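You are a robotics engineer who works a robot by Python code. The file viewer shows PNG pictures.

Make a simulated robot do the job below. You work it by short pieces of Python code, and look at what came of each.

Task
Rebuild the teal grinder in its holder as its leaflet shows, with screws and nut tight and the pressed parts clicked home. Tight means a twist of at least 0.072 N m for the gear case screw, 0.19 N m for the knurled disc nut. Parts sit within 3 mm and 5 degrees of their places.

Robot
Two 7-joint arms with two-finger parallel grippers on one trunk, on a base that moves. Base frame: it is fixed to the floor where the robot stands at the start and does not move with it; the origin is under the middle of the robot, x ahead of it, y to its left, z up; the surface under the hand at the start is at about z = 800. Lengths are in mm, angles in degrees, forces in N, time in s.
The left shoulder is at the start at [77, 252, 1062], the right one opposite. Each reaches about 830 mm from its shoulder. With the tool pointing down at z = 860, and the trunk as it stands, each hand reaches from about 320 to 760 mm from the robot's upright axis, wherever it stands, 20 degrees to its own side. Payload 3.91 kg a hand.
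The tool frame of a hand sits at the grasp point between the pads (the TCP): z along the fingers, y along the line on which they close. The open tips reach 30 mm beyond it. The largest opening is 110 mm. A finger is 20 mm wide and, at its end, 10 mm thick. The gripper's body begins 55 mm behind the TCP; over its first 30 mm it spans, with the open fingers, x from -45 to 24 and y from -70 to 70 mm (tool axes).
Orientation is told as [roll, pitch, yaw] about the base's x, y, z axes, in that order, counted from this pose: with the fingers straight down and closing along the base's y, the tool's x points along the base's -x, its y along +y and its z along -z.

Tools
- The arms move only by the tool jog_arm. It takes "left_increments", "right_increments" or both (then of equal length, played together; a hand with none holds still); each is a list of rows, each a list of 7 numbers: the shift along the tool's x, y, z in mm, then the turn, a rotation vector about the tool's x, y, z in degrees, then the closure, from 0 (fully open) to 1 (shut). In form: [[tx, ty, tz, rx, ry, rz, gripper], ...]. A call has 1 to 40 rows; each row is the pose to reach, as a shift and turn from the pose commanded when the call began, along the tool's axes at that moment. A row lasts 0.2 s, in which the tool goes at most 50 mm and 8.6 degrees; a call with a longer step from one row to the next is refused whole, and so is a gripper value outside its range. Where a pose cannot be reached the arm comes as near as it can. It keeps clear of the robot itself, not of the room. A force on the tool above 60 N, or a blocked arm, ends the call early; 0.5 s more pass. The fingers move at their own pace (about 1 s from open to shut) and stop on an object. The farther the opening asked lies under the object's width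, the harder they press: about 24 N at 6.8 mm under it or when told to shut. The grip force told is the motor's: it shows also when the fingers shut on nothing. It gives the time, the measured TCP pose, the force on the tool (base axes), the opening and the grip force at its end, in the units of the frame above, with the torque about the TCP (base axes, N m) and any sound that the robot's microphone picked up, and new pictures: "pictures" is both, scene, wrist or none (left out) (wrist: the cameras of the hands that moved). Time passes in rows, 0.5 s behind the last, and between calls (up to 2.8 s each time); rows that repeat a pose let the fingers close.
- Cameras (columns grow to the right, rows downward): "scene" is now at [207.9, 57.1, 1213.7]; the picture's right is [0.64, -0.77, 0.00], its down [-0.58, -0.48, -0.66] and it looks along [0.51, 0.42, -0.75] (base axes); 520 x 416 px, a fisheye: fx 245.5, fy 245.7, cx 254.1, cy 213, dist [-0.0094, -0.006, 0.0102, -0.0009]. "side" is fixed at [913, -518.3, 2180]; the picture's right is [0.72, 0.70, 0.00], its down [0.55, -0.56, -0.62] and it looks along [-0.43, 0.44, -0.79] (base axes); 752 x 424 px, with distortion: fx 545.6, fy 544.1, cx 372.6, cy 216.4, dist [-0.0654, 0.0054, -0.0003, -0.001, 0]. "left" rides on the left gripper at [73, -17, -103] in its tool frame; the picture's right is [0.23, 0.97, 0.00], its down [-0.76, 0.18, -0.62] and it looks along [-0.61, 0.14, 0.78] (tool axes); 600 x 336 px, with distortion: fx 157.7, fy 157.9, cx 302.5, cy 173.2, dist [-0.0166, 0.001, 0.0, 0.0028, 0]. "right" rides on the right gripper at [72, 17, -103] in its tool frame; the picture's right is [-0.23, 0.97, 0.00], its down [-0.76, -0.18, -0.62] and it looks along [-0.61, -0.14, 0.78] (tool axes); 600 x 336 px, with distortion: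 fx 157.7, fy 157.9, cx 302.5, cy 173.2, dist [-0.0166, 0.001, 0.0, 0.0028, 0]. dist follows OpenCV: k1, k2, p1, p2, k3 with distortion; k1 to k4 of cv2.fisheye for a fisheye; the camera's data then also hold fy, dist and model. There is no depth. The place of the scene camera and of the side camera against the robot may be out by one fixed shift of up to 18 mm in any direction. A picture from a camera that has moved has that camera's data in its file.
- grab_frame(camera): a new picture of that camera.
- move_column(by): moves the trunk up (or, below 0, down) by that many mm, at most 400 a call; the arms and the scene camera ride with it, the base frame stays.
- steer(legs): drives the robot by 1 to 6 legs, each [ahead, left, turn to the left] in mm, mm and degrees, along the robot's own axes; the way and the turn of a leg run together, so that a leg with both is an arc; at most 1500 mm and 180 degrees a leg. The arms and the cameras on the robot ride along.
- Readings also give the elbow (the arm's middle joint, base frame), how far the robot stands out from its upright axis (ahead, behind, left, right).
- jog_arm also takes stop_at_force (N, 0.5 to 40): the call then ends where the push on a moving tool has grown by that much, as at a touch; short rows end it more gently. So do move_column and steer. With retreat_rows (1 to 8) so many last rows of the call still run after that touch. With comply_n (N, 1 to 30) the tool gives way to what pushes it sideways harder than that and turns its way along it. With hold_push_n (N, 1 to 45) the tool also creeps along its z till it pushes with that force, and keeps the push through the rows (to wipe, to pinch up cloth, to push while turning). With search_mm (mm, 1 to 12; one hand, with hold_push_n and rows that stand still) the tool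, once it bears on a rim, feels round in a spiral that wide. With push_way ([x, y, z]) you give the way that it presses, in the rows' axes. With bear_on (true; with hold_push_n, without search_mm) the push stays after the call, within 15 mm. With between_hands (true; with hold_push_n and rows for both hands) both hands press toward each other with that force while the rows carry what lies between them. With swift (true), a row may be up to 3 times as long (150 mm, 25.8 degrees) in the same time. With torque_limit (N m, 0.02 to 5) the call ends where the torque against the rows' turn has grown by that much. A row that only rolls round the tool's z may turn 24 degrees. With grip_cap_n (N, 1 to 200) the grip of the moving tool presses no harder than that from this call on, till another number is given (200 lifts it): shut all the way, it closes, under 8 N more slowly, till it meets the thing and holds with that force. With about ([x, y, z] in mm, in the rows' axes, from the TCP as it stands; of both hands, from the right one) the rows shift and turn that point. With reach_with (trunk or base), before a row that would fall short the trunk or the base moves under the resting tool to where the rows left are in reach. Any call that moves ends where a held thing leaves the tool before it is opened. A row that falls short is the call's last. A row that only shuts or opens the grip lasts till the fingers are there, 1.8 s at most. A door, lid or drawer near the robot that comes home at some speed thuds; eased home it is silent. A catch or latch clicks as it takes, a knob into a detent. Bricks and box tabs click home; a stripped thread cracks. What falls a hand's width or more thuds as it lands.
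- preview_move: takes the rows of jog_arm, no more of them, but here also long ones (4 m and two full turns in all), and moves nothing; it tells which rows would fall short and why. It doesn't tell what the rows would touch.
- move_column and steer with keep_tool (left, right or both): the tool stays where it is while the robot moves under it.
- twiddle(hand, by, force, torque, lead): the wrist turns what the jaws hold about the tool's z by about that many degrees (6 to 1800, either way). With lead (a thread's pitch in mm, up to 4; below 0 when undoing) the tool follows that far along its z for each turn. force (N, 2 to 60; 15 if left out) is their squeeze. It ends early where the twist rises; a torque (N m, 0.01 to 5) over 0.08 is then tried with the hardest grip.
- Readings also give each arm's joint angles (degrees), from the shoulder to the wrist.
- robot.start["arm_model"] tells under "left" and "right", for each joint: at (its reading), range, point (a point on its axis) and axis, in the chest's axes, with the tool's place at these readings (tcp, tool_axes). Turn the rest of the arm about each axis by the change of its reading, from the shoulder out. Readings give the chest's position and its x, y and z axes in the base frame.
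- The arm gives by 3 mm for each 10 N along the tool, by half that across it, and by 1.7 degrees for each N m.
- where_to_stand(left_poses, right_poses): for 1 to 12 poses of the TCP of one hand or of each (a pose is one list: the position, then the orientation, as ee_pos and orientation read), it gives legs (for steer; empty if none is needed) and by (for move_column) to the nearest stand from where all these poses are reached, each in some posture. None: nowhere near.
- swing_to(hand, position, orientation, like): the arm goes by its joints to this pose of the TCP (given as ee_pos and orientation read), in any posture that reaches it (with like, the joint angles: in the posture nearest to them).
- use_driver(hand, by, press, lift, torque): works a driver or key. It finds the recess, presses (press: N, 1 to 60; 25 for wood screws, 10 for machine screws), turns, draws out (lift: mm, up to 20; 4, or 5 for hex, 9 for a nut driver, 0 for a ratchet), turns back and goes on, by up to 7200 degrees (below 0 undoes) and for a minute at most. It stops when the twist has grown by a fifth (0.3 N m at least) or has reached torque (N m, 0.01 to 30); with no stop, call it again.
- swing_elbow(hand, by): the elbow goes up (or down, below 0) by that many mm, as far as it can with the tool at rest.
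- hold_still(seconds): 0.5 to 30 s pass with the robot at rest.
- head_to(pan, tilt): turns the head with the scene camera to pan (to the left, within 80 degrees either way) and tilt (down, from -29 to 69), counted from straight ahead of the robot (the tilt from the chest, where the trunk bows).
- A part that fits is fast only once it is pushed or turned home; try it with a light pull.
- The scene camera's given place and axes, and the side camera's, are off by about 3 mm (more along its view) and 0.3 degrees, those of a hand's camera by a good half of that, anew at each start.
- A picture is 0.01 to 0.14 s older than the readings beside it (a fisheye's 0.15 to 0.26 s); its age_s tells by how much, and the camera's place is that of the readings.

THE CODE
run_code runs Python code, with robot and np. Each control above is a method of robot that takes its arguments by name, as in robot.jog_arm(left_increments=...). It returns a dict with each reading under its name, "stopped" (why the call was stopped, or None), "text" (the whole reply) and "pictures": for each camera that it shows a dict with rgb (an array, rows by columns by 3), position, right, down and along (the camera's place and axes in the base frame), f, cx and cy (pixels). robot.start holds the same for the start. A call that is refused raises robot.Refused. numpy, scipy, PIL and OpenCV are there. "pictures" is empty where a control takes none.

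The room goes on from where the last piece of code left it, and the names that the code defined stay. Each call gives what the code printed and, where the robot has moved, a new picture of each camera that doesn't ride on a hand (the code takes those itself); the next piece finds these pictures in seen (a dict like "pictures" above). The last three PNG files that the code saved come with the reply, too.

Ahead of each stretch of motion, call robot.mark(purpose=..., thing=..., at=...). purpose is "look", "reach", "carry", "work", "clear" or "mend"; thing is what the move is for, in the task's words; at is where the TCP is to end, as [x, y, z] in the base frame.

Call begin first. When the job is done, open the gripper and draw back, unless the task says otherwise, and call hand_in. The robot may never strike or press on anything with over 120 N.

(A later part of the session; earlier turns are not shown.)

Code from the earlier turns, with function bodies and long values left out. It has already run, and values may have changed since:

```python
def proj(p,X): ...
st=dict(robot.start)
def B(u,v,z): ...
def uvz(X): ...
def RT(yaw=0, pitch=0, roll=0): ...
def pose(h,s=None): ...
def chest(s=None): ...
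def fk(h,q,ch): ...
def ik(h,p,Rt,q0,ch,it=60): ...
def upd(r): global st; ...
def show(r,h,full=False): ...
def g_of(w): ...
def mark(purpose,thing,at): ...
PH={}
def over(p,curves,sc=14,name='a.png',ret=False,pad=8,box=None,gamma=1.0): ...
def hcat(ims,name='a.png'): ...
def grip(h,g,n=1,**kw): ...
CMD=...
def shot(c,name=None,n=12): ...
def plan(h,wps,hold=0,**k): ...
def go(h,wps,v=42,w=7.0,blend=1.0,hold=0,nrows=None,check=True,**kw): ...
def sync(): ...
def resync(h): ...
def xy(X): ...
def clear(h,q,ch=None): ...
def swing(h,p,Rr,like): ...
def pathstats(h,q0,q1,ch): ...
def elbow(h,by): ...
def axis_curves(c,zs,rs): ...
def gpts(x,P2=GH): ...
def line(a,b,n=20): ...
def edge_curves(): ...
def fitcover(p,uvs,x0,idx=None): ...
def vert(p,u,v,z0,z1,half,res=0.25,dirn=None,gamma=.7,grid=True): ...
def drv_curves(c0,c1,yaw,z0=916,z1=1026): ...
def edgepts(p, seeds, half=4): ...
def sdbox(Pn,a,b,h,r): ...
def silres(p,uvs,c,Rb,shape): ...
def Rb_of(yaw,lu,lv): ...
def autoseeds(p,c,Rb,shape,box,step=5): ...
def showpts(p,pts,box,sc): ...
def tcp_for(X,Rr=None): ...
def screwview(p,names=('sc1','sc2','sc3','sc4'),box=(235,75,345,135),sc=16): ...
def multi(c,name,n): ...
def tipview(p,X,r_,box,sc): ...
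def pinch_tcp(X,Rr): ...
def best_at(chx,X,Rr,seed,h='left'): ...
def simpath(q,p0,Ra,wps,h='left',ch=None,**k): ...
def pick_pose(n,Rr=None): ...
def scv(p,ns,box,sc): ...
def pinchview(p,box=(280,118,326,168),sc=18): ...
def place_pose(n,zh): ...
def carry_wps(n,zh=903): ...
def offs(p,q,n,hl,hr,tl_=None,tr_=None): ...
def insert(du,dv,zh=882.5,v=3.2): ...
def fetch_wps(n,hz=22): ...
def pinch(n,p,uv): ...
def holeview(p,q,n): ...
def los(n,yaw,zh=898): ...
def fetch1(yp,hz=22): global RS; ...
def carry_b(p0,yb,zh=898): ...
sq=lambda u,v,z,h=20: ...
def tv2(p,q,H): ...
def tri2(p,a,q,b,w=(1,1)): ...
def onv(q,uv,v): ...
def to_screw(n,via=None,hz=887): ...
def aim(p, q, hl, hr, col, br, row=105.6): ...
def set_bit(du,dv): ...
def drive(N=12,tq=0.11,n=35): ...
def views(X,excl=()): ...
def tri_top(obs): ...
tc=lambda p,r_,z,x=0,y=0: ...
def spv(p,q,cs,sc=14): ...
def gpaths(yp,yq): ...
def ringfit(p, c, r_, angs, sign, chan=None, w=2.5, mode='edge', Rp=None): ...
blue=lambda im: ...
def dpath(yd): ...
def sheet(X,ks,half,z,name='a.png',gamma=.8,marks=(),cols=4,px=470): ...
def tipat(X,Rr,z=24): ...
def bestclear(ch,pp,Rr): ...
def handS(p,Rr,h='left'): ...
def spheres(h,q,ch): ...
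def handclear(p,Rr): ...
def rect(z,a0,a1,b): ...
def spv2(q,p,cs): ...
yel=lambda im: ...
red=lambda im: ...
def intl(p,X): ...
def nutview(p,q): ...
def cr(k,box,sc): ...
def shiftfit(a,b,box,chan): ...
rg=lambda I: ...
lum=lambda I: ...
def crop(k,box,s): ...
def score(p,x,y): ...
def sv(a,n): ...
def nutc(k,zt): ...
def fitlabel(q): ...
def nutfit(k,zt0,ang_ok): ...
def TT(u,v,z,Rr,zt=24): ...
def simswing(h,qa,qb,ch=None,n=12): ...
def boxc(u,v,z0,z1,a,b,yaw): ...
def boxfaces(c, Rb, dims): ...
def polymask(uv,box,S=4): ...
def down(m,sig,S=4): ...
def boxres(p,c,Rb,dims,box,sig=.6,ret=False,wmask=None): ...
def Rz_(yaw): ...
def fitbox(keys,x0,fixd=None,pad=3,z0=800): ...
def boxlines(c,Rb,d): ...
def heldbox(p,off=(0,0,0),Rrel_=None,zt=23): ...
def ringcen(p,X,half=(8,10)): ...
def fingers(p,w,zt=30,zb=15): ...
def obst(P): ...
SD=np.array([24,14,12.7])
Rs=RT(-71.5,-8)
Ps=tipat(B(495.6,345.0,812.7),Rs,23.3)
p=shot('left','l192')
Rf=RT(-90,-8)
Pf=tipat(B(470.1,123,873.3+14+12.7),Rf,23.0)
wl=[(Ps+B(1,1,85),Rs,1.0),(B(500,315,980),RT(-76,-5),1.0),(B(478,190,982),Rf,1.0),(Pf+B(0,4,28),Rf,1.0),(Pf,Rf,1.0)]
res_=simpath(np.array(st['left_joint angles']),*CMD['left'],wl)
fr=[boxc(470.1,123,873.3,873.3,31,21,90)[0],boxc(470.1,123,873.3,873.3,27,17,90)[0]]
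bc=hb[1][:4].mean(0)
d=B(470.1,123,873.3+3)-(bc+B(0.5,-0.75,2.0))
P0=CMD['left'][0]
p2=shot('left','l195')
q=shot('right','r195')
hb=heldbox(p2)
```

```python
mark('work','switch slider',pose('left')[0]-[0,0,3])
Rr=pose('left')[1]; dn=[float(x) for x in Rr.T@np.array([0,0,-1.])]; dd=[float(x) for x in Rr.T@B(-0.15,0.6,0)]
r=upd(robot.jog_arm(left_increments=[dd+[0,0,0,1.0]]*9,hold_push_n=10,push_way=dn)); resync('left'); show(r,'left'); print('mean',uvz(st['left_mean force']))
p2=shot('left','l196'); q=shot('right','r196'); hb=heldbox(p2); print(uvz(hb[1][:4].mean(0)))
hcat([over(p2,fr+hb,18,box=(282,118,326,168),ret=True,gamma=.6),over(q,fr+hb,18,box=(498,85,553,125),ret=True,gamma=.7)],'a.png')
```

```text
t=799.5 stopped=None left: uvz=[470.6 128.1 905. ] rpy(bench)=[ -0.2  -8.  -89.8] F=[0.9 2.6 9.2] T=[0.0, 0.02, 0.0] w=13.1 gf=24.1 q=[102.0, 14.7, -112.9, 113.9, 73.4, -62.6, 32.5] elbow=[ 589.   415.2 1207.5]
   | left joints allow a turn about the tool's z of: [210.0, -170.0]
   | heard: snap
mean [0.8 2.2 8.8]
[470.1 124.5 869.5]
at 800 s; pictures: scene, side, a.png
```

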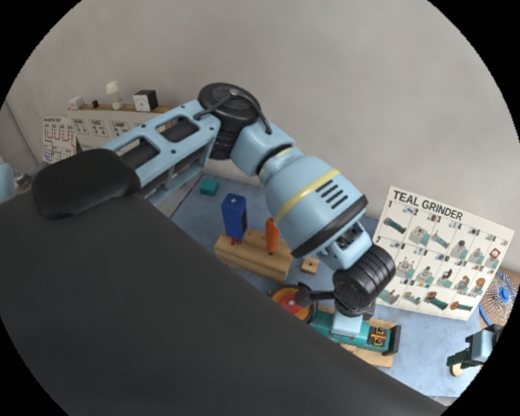

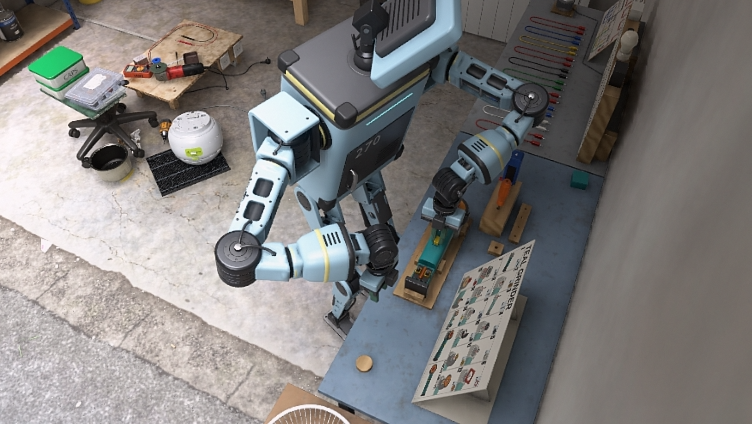

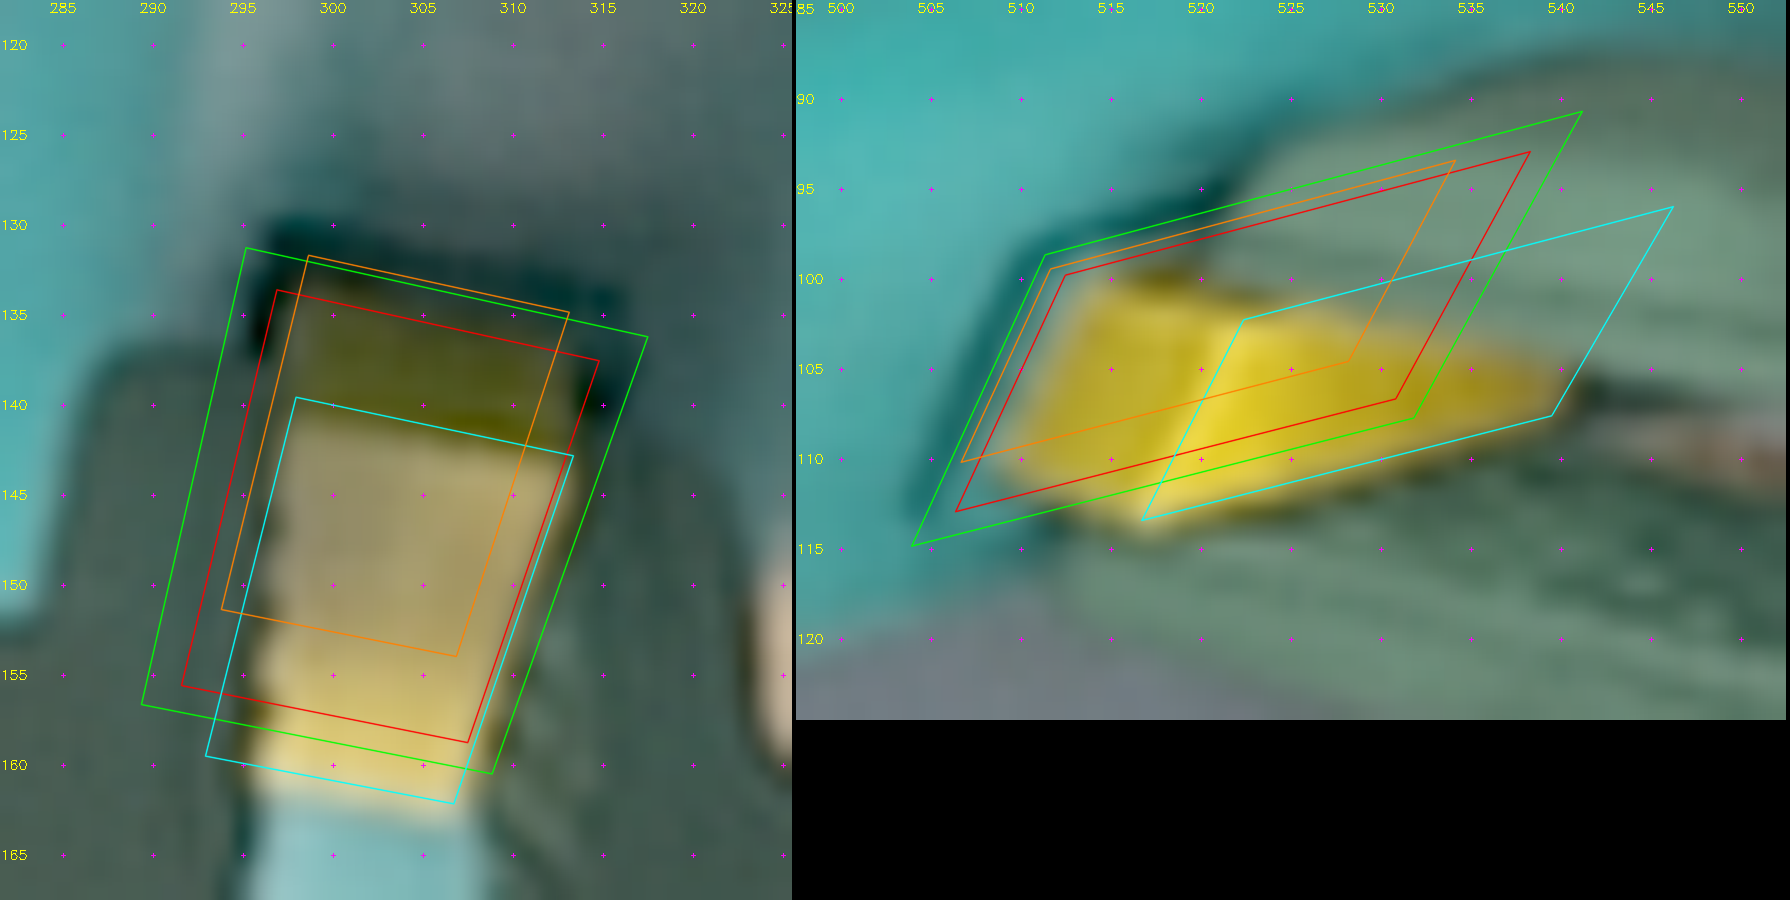

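```python
Rr=pose('left')[1]; dd=Rr.T@np.array([0,0,(9.0+3.2)*0.43])
r=upd(robot.jog_arm(left_increments=[[*map(float,dd*k),0,0,0,1.0] for k in(.4,.75,1)])); resync('left'); show(r,'left')
```

```text
t=800.2 stopped=None left: uvz=[470.6 128.  905.1] rpy(bench)=[ -0.2  -8.  -89.8] F=[-0.5 -0.6 -3.1] T=[-0.01, -0.07, 0.02] w=13.1 gf=24.2 q=[102.0, 14.7, -112.9, 114.0, 73.4, -62.7, 32.6] elbow=[ 589.   415.2 1207.5]
   | left joints allow a turn about the tool's z of: [210.0, -170.0]
at 800 s; pictures: scene, side
```

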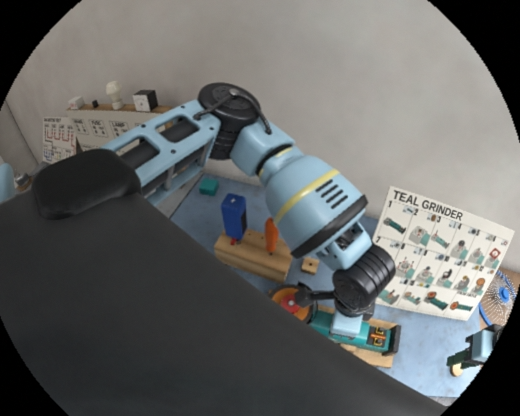

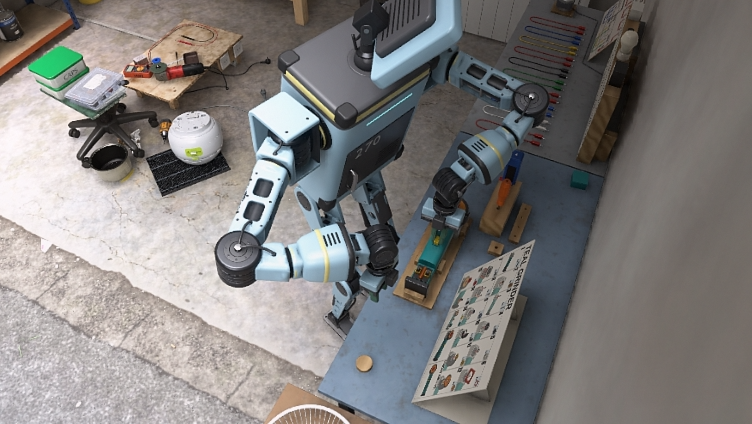

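```python
mark('clear','switch slider',pose('left')[0]+[0,0,60])
grip('left',g_of(26))
vs=views(B(804.5,607,826)); print(vs[:24])
sheet(B(804.5,607,826),[v[1] for v in vs[:8]],45,826,name='a.png')
sheet(B(470,10,853),['l170','l177','l183','l188','r170','r157','l175','l166'],48,853,name='b.png')
```

```text
t=801.0 stopped=None left: uvz=[469.4 126.5 907.3] rpy(bench)=[  0.3  -7.9 -90. ] F=[ 0.6 -0.3  0.3] T=[0.01, 0.01, 0.0] w=25.8 gf=0.1 q=[102.2, 14.5, -112.8, 114.2, 73.2, -63.1, 33.0] elbow=[ 588.2  411.2 1207.4]
   | left joints allow a turn about the tool's z of: [210.0, -170.0]
   | heard: pop
[(13.9, 'l124', 33, -7), (4.5, 'l152', 23, 56), (3.9, 'r22', 21, 57), (3.6, 'l71', 43, 46), (3.5, 'l68', 43, 46), (3.5, 'l64', 45, 46), (3.2, 'r134', 20, 40), (3.1, 'r133', 23, 40), (3.0, 'l157', 22, 54), (3.0, 'l156', 22, 54), (3.0, 'l155', 22, 54), (3.0, 'l154', 22, 54), (3.0, 'l153', 22, 54), (2.9, 'l6', 51, 5), (2.9, 'l25', 51, 6), (2.9, 'l24', 51, 5), (2.9, 'l18', 51, 6), (2.9, 'l158', 22, 54), (2.8, 'r55', 19, 55), (2.8, 'r54', 19, 55), (2.8, 'r53', 19, 55), (2.8, 'r52', 19, 55), (2.8, 'r49', 19, 55), (2.8, 'r48', 19, 55)]
at 801 s; pictures: scene, side, a.png, b.png
```

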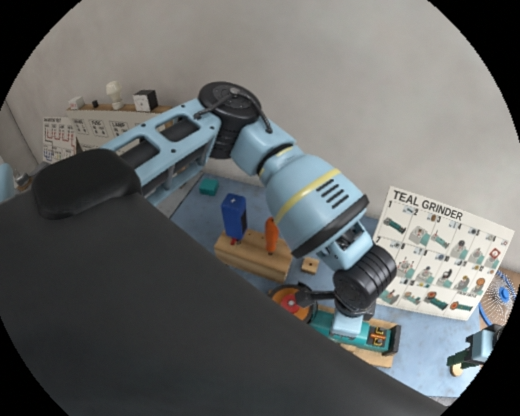

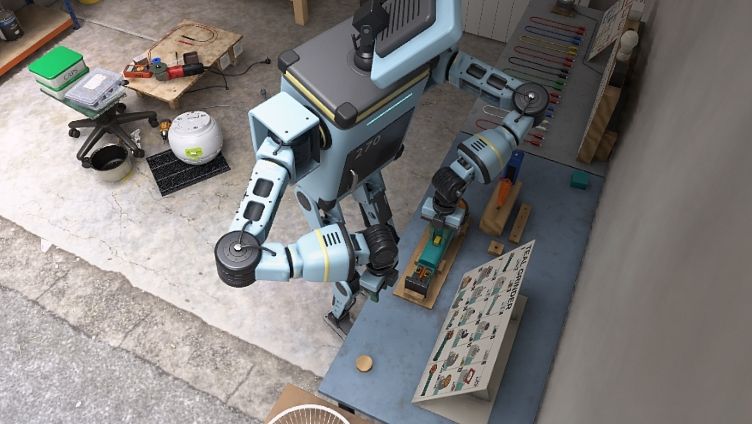

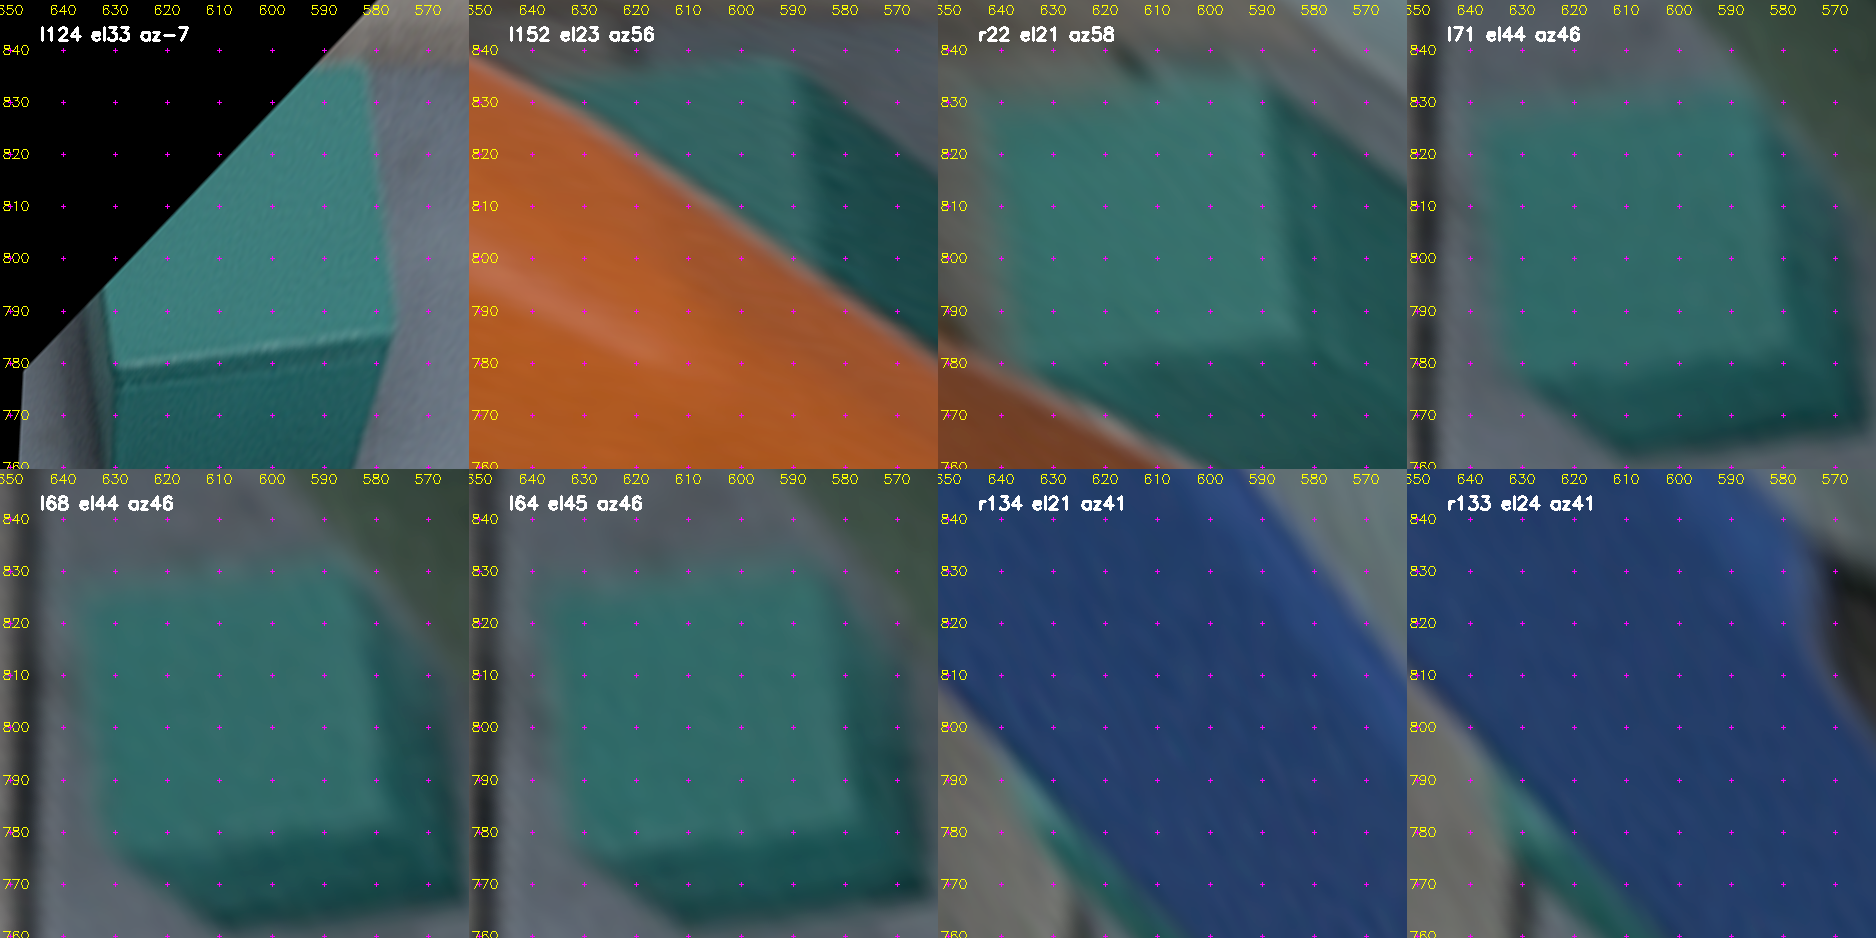

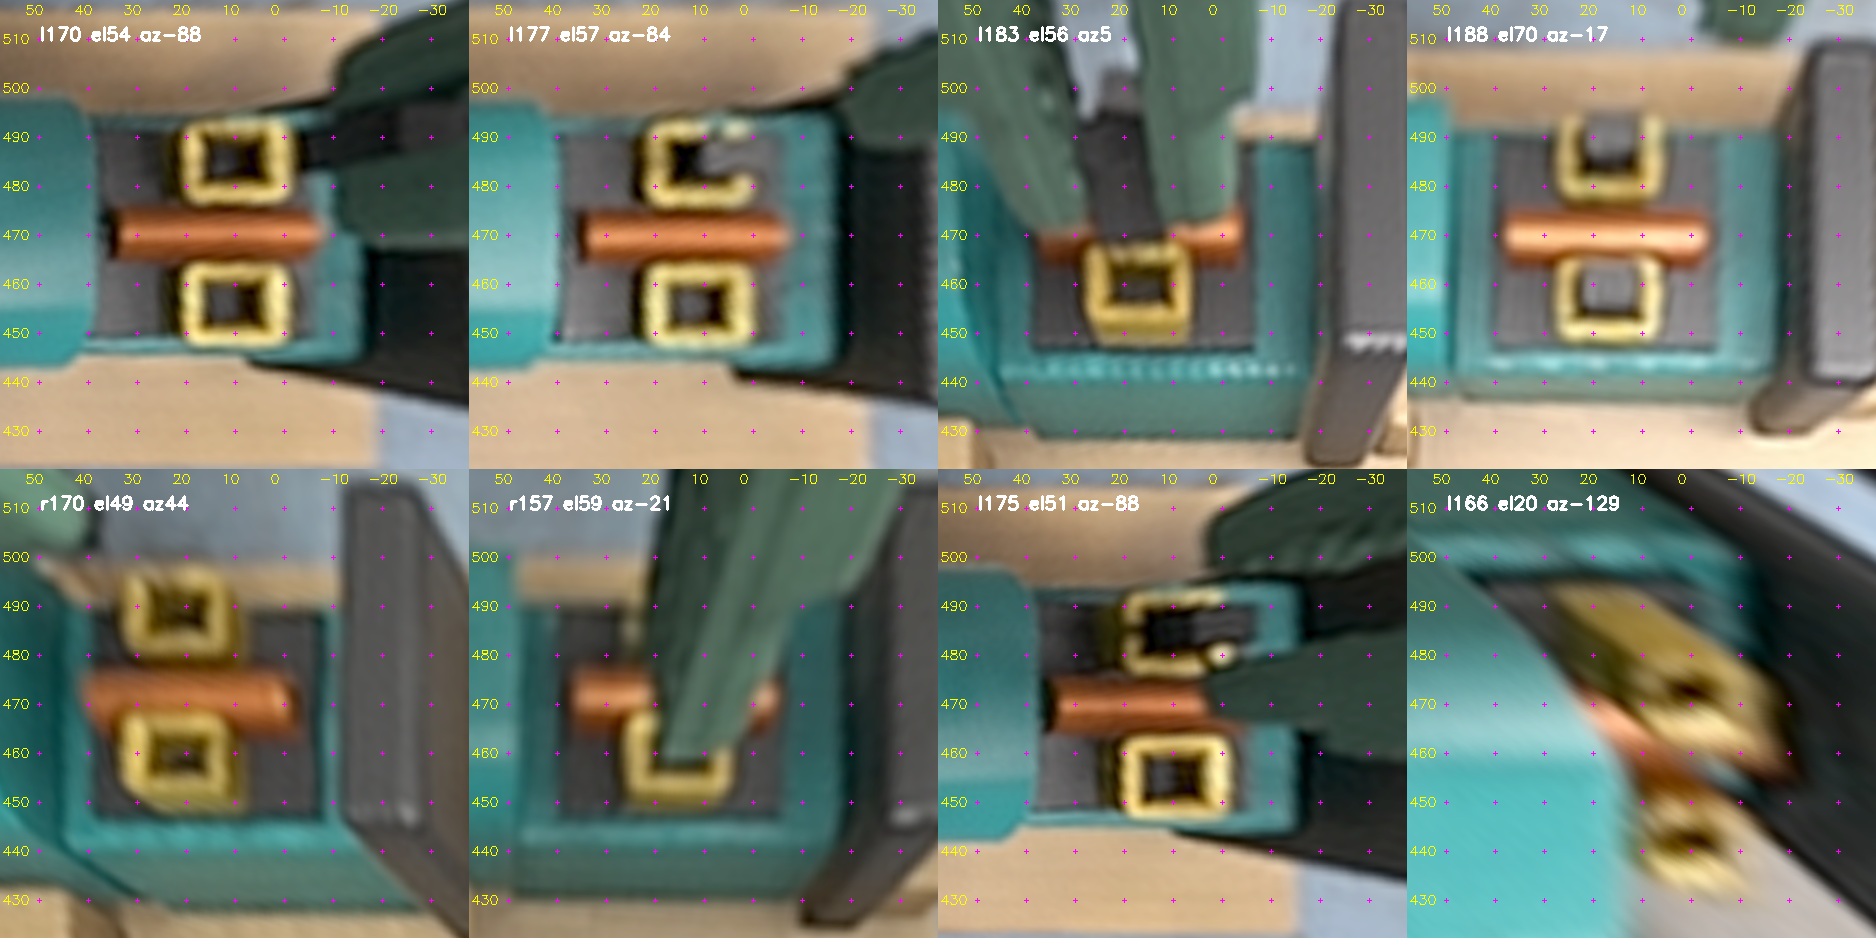

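```python
p2=shot('left','l197'); q=shot('right','r197')
sb=boxlines(B(470.1,123,870+6.35),Rz_(90),SD)
hcat([over(p2,fr+sb,18,box=(282,118,326,168),ret=True,gamma=.6),over(q,fr+sb,18,box=(498,85,553,125),ret=True,gamma=.7)],'a.png')
print('slider vs snapped picture',shiftfit(PH['r196'],q,(512,104,526,116),lambda I:I[...,0]-I[...,2]),'body',shiftfit(PH['r196'],q,(415,105,460,140),lum))
```

```text
slider vs snapped picture (array([ 0.47, -0.56]), np.float64(0.01)) body (array([ 0.32, -0.39]), np.float64(0.027))
at 801 s; pictures: a.png
```

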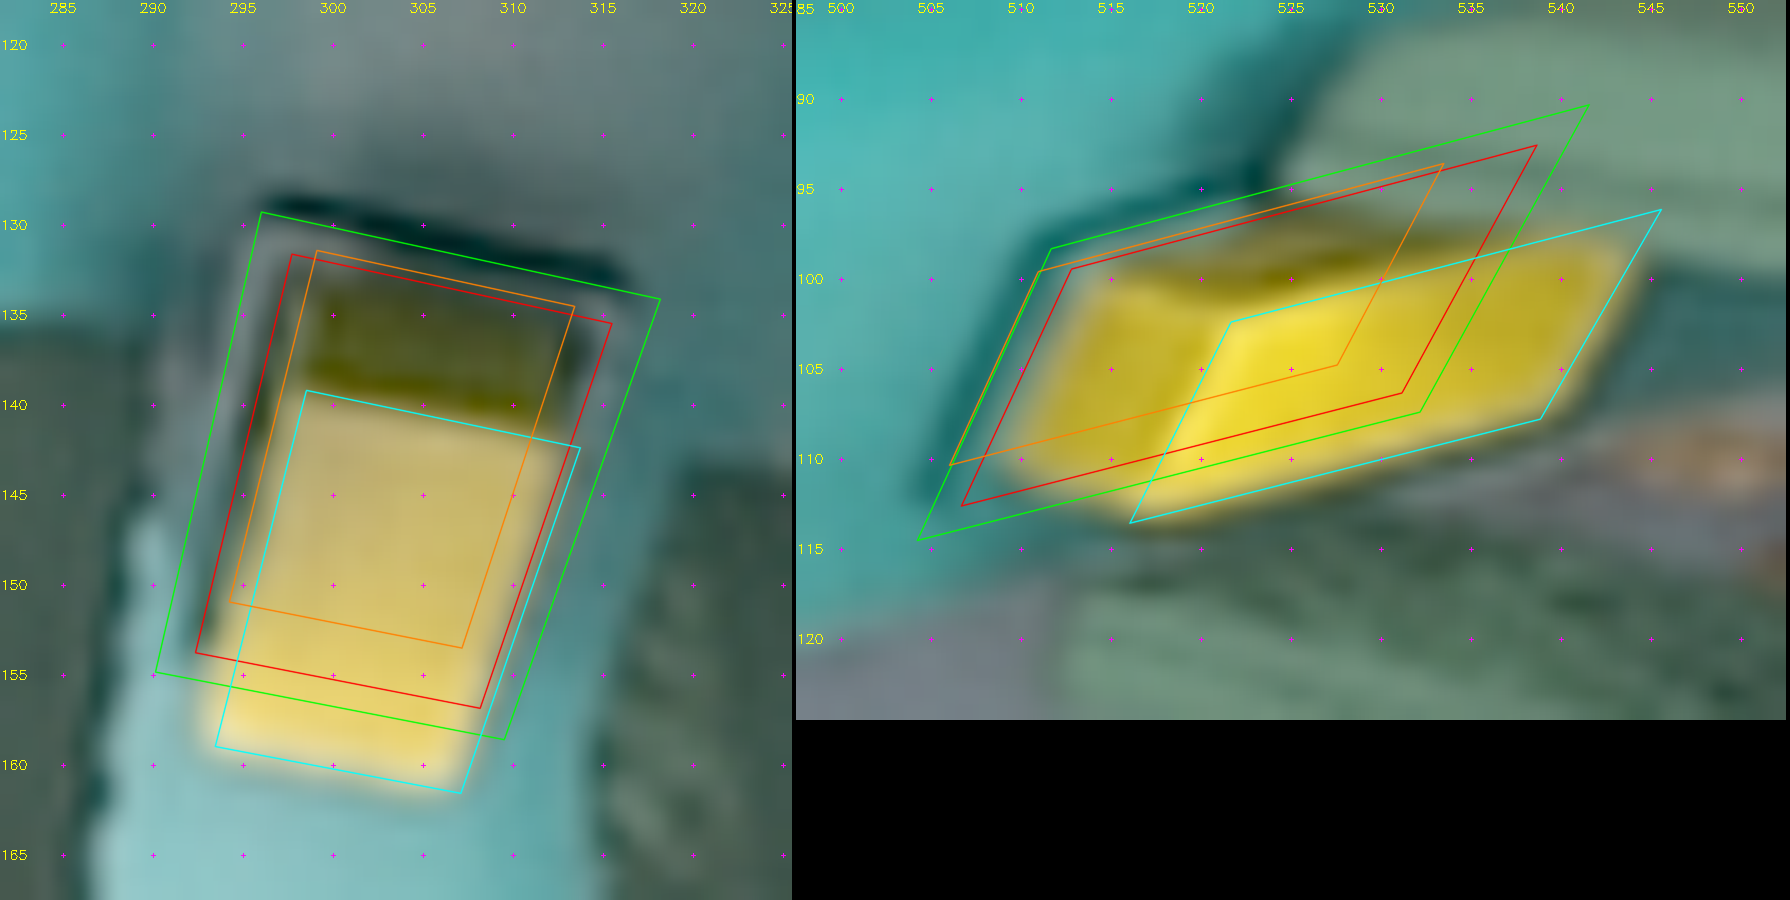

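```python
mark('mend','switch slider',B(470,127,905))
sync()
go('left',[(CMD['left'][0]+B(0,0,-1.5),Rf,g_of(17))],nrows=2)
grip('left',1.0)
qa=shot('right','r198')
go('left',[(CMD['left'][0]+[0,0,2.8],Rf,1.0)],nrows=4,stop_at_force=2)
q=shot('right','r199')
print('slider',shiftfit(qa,q,(514,106,526,116),lambda I:I[...,0]-I[...,2]),'body',shiftfit(qa,q,(415,105,460,140),lum))
hcat([over(k,fr+sb,16,box=(498,85,553,125),ret=True,gamma=.7) for k in(qa,q)],'a.png')
```

```text
t=801.7 stopped=None left: uvz=[468.9 126.7 905.2] rpy(bench)=[ -0.2  -8.1 -89.9] F=[ 0.5  1.3 -0.6] T=[-0.03, -0.01, 0.03] w=17.0 gf=0.1 q=[101.9, 14.6, -112.8, 113.9, 73.3, -62.7, 32.7] elbow=[ 589.1  416.8 1207.1]
   | left joints allow a turn about the tool's z of: [210.0, -170.0]
    err [-0.5  0.3 -0.6] [-0.16  0.15  0.07] 2 rows
t=802.3 stopped=None left: uvz=[468.9 126.5 905.4] rpy(bench)=[ -0.3  -8.1 -89.8] F=[1.5 1.  0.5] T=[0.04, 0.01, -0.03] w=12.9 gf=23.6 q=[101.9, 14.6, -112.8, 113.9, 73.4, -62.8, 32.7] elbow=[ 589.1  416.8 1207.1]
   | left joints allow a turn about the tool's z of: [210.0, -170.0]
   | heard: snap
t=803.4 stopped=stopped in row 3 (left hand): the force on the tool changed by as much as was asked; the commanded pose now lies on the row's line, as far along as the tool got left: uvz=[469.  126.5 905.4] rpy(bench)=[ -0.2  -8.1 -89.9] F=[ 0.6  0.4 -0.1] T=[-0.03, -0.02, 0.0] w=12.9 gf=24.1 q=[101.9, 14.7, -112.8, 113.9, 73.4, -62.7, 32.5] elbow=[ 591.7  414.8 1205.1]
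   | left joints allow a turn about the tool's z of: [210.0, -170.0]
   | stopped in row 3 (left hand): the force on the tool changed by as much as was asked; the commanded pose now lies on the row's line, as far along as the tool got
    err [-0.3 -0.1 -3. ] [-0.16  0.15  0.07] 4 rows
slider (array([-0.16,  0.18]), np.float64(0.001)) body (array([0.01, 0.07]), np.float64(0.003))
at 803 s; pictures: scene, side, a.png
```

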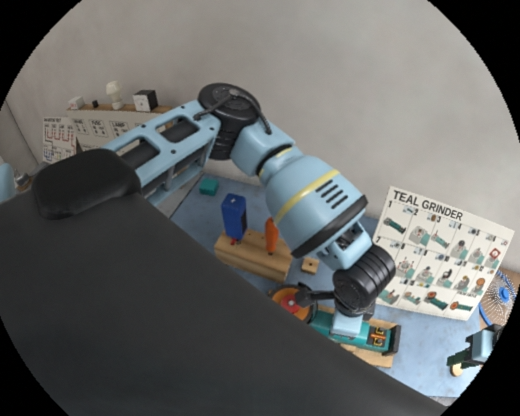

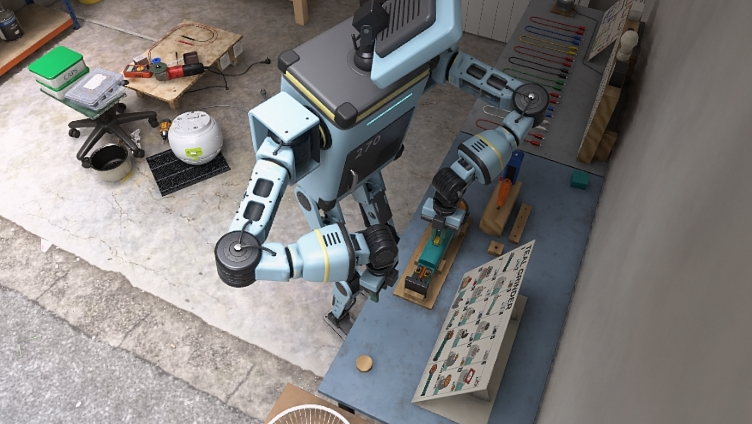

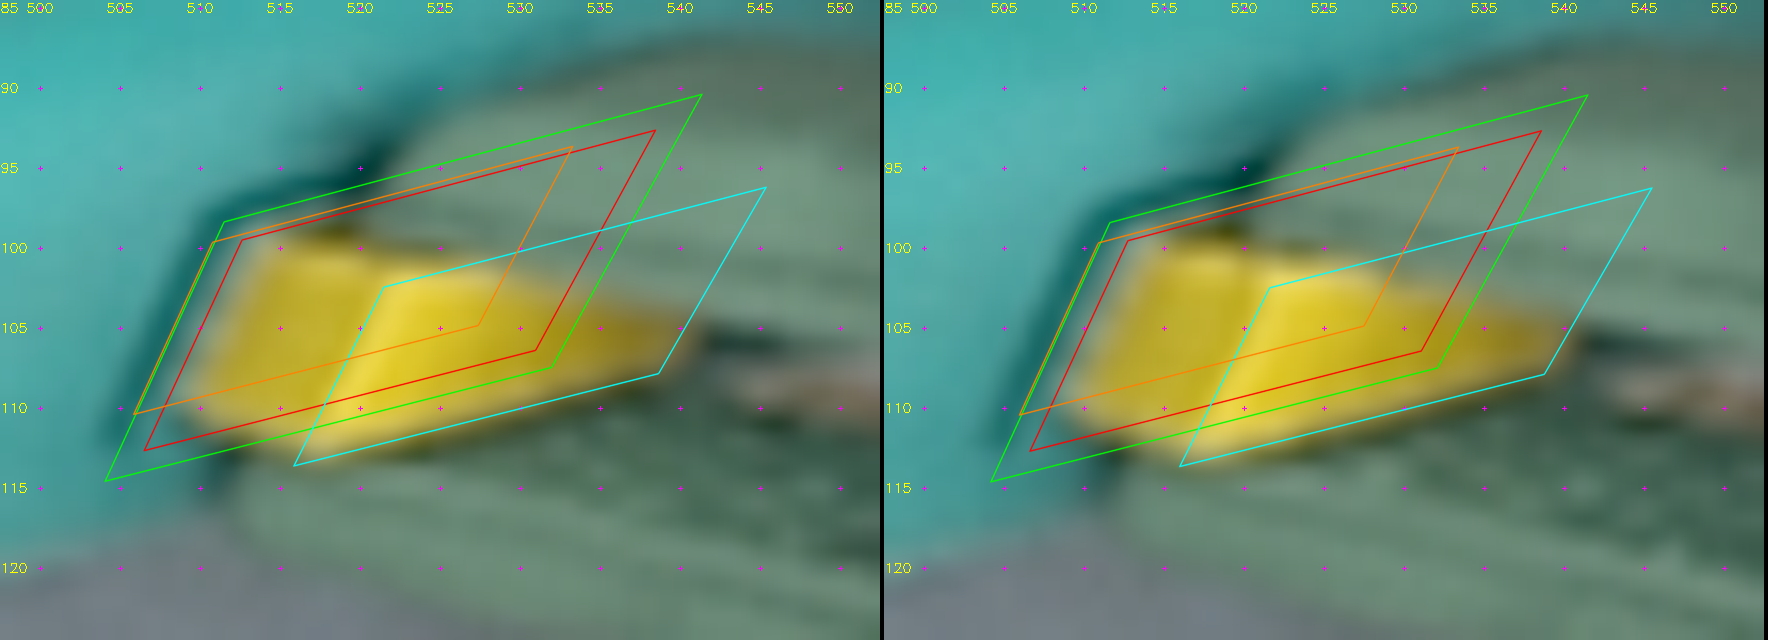

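```python
mark('clear','switch slider',pose('left')[0]+[0,0,60])
r=grip('left',g_of(24))
q=shot('right','r200')
print('slider',shiftfit(qa,q,(514,106,526,116),lambda I:I[...,0]-I[...,2]),'body',shiftfit(qa,q,(415,105,460,140),lum))
Rc=RT(7.5,0); Pc=tipat(B(804.5,607,826),Rc,16)
sync(); q0=np.array(st['left_joint angles'])
for nm,wl in [('over',[(B(474,135,965),RT(-85,-6),g_of(30)),(B(560,240,1060),RT(-60,0),g_of(60)),(B(640,400,1095),RT(-30,0),g_of(75)),(B(770,570,1010),RT(0,-3),g_of(75)),(Pc+B(-6,0,70),Rc,g_of(75))])]:
    qq=q0
    for P_,R_,g_ in plan('left',wl)[1]:
        qq,e=ik('left',P_,R_,qq,chest(),30); print(uvz(P_).round(),qq.round(),round(e,1),clear('left',qq),uvz(fk('left',qq,chest())[2][3]).round())
    print(simpath(qq,wl[-1][0],Rc,[(Pc,Rc,0)]))
print([(pi,bestclear(chest(),*TT(804.5,607,826,RT(7.5,pi),16))) for pi in (0,-5,-10)])
```

```text
t=803.9 stopped=None left: uvz=[469.  126.5 905.5] rpy(bench)=[ -0.3  -8.1 -89.9] F=[-0.1 -1.1  0.4] T=[0.04, 0.03, -0.02] w=23.8 gf=0.0 q=[101.9, 14.7, -112.8, 113.9, 73.4, -62.7, 32.5] elbow=[ 591.7  414.8 1205.1]
   | left joints allow a turn about the tool's z of: [210.0, -170.0]
slider (array([0.34, 0.45]), np.float64(0.003)) body (array([0.15, 0.11]), np.float64(0.01))
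[470. 128. 916.] [ 103.   15. -112.  115.   75.  -64.   33.] 0.2 [(69, 'disc', 'body'), (108, 'blue', 'fore')] [ 591.  416. 1212.]
[473. 133. 946.] [ 106.   16. -110.  117.   79.  -67.   35.] 0.0 [(96, 'disc', 'body'), (127, 'blue', 'fore')] [ 593.  422. 1233.]
[486. 150. 978.] [ 110.   20. -107.  119.   84.  -70.   37.] 0.0 [(118, 'disc', 'body'), (143, 'blue', 'fore')] [ 594.  442. 1254.]
[ 508.  176. 1002.] [ 113.   25. -106.  120.   88.  -72.   38.] 0.0 [(126, 'orange', 'body'), (136, 'disc', 'body')] [ 593.  473. 1270.]
[ 529.  202. 1026.] [ 116.   30. -105.  121.   93.  -75.   39.] 0.0 [(116, 'orange', 'body'), (150, 'blue', 'body')] [ 589.  504. 1284.]
[ 550.  229. 1049.] [ 119.   35. -105.  120.   97.  -78.   39.] 0.0 [(118, 'orange', 'body'), (135, 'blue', 'body')] [ 583.  532. 1296.]
[ 570.  261. 1064.] [ 121.   41. -105.  120.   99.  -80.   40.] 0.0 [(120, 'blue', 'body'), (122, 'orange', 'body')] [ 573.  566. 1301.]
[ 588.  297. 1072.] [ 122.   47. -106.  121.   99.  -82.   41.] 0.0 [(107, 'blue', 'body'), (128, 'orange', 'body')] [ 559.  601. 1301.]
[ 607.  334. 1080.] [ 124.   53. -106.  120.  100.  -84.   41.] 0.0 [(107, 'blue', 'body'), (138, 'orange', 'body')] [ 542.  634. 1298.]
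[ 625.  370. 1088.] [ 125.   59. -107.  119.  100.  -86.   41.] 0.0 [(114, 'blue', 'body'), (145, 'orange', 'body')] [ 525.  661. 1294.]
[ 645.  405. 1090.] [ 126.   63. -108.  116.   99.  -87.   40.] 0.0 [(116, 'blue', 'body'), (151, 'orange', 'body')] [ 510.  682. 1288.]
[ 667.  436. 1077.] [ 125.   67. -109.  112.   97.  -87.   39.] 0.0 [(103, 'blue', 'body'), (152, 'orange', 'body')] [ 499.  696. 1279.]
[ 691.  467. 1062.] [ 124.   69. -110.  108.   95.  -85.   38.] 0.0 [(94, 'blue', 'body'), (133, 'wall', 'wrist')] [ 491.  705. 1270.]
[ 714.  497. 1046.] [ 122.   70. -111.  102.   94.  -83.   37.] 0.0 [(97, 'blue', 'body'), (111, 'wall', 'wrist')] [ 487.  710. 1264.]
[ 737.  527. 1031.] [ 121.   71. -112.   96.   93.  -81.   35.] 0.0 [(90, 'wall', 'wrist'), (114, 'blue', 'body')] [ 485.  712. 1258.]
[ 760.  558. 1015.] [ 118.   71. -113.   89.   93.  -78.   34.] 0.0 [(68, 'wall', 'wrist'), (88, 'panel', 'fore')] [ 488.  710. 1253.]
[776. 578. 987.] [ 115.   69. -114.   82.   95.  -74.   32.] 0.0 [(51, 'wall', 'wrist'), (63, 'panel', 'fore')] [ 496.  704. 1246.]
[788. 593. 949.] [ 110.   66. -115.   75.   97.  -70.   30.] 0.0 [(36, 'wall', 'wrist'), (46, 'panel', 'fore')] [ 508.  692. 1234.]
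[796. 604. 921.] [ 106.   63. -115.   68.  100.  -68.   28.] 0.0 [(25, 'wall', 'wrist'), (37, 'panel', 'fore')] [ 518.  680. 1222.]
[798. 607. 912.] [ 104.   62. -115.   66.  101.  -67.   27.] 0.2 [(22, 'wall', 'wrist'), (34, 'panel', 'fore')] [ 521.  676. 1218.]
(array([  93.85788877,   56.0777226 , -114.92463717,   55.08870021,
        105.64507407,  -59.37421399,   22.29555164]), (16, 'wall', 'wrist', (np.float64(804.0), np.float64(607.0), np.float64(842.0))), np.float64(0.2), 1181)
[(0, (16, 'wall', 1013, 1216, 55)), (-5, (29, 'wall', 995, 1225, 62)), (-10, (37, 'wall', 980, 1230, 68))]
at 804 s; pictures: scene, side
```

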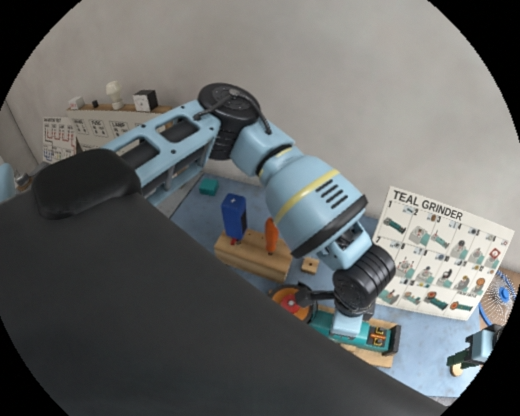

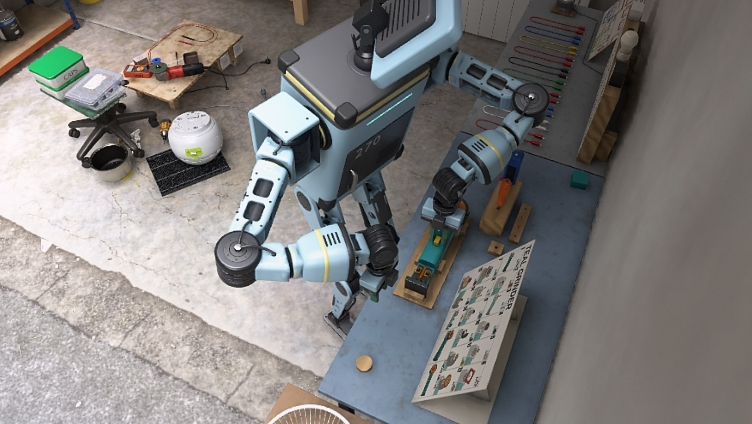

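```python
p=PH['l124']; cb=boxlines(B(806,606,813),Rz_(97.5),[52,52,26])
print(proj(p,cb[0]).round(),proj(p,cb[1]).round())
over(p,cb,7,box=(470,120,600,260),gamma=.8,name='a.png')
print([k for k in PH if k[0] in 'sd'][-30:])
print([(yw,pi,handclear(*TT(804.5,607,826,RT(yw,pi),16)),bestclear(chest(),*TT(804.5,607,826,RT(yw,pi),16))) for yw in(-82.5,) for pi in (0,6,12)])
```

```text
[[568.  39.]
 [657.  21.]
 [587. 101.]
 [521. 112.]
 [568.  39.]] [[527.  40.]
 [599.  25.]
 [551.  94.]
 [494. 104.]
 [527.  40.]]
['d1', 's2', 'd2', 's5', 's6', 's22', 'd22', 's30', 'd34', 's39', 'd39', 's54', 's62', 'd62', 'd63', 's63', 'd64', 's64', 'd65', 's65', 'd68', 's68', 'd71', 's71', 's80', 'd80', 'd130', 's130', 's177', 'd177']
[(-82.5, 0, (-2, 'panel', 'cam'), (-2, 'pane', 1013, 1215, 55)), (-82.5, 6, (10, 'wall', 'body'), (10, 'wall', 1010, 1217, 55)), (-82.5, 12, (9, 'wall', 'body'), (9, 'wall', 1009, 1215, 55))]
at 804 s; pictures: a.png
```

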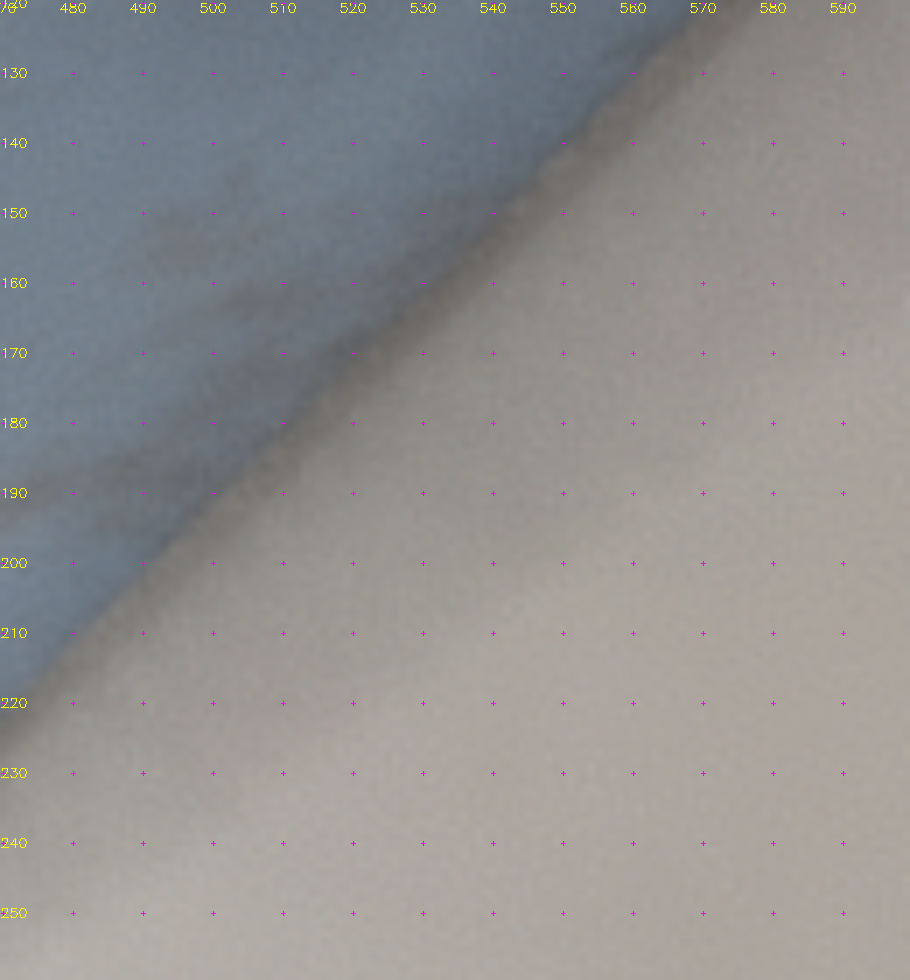

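```python
over(p,cb,9,box=(480,10,600,125),gamma=.8,name='a.png')
dd_=shot('side','d200',n=20); ss_=shot('scene','s200',n=20)
xc,ims=fitbox(['l71','l64','l24','r22','d200','s200'],[805,607,97.5,52,51,26],pad=3); hcat(ims,'b.png')
```

```text
['l71', 'l64', 'l24', 'r22', 'd200', 's200'] [ 8.0238e+02  6.0597e+02  9.6540e+01  5.3100e+01  4.9590e+01  2.9030e+01
 -1.0700e+00 -5.9000e-01 -9.3000e-01  1.9400e+00 -3.6000e-01 -1.0000e+00
  7.9000e-01  5.3000e-01 -2.2000e-01  1.7800e+00] rms 5.83
at 804 s; pictures: a.png, b.png
```

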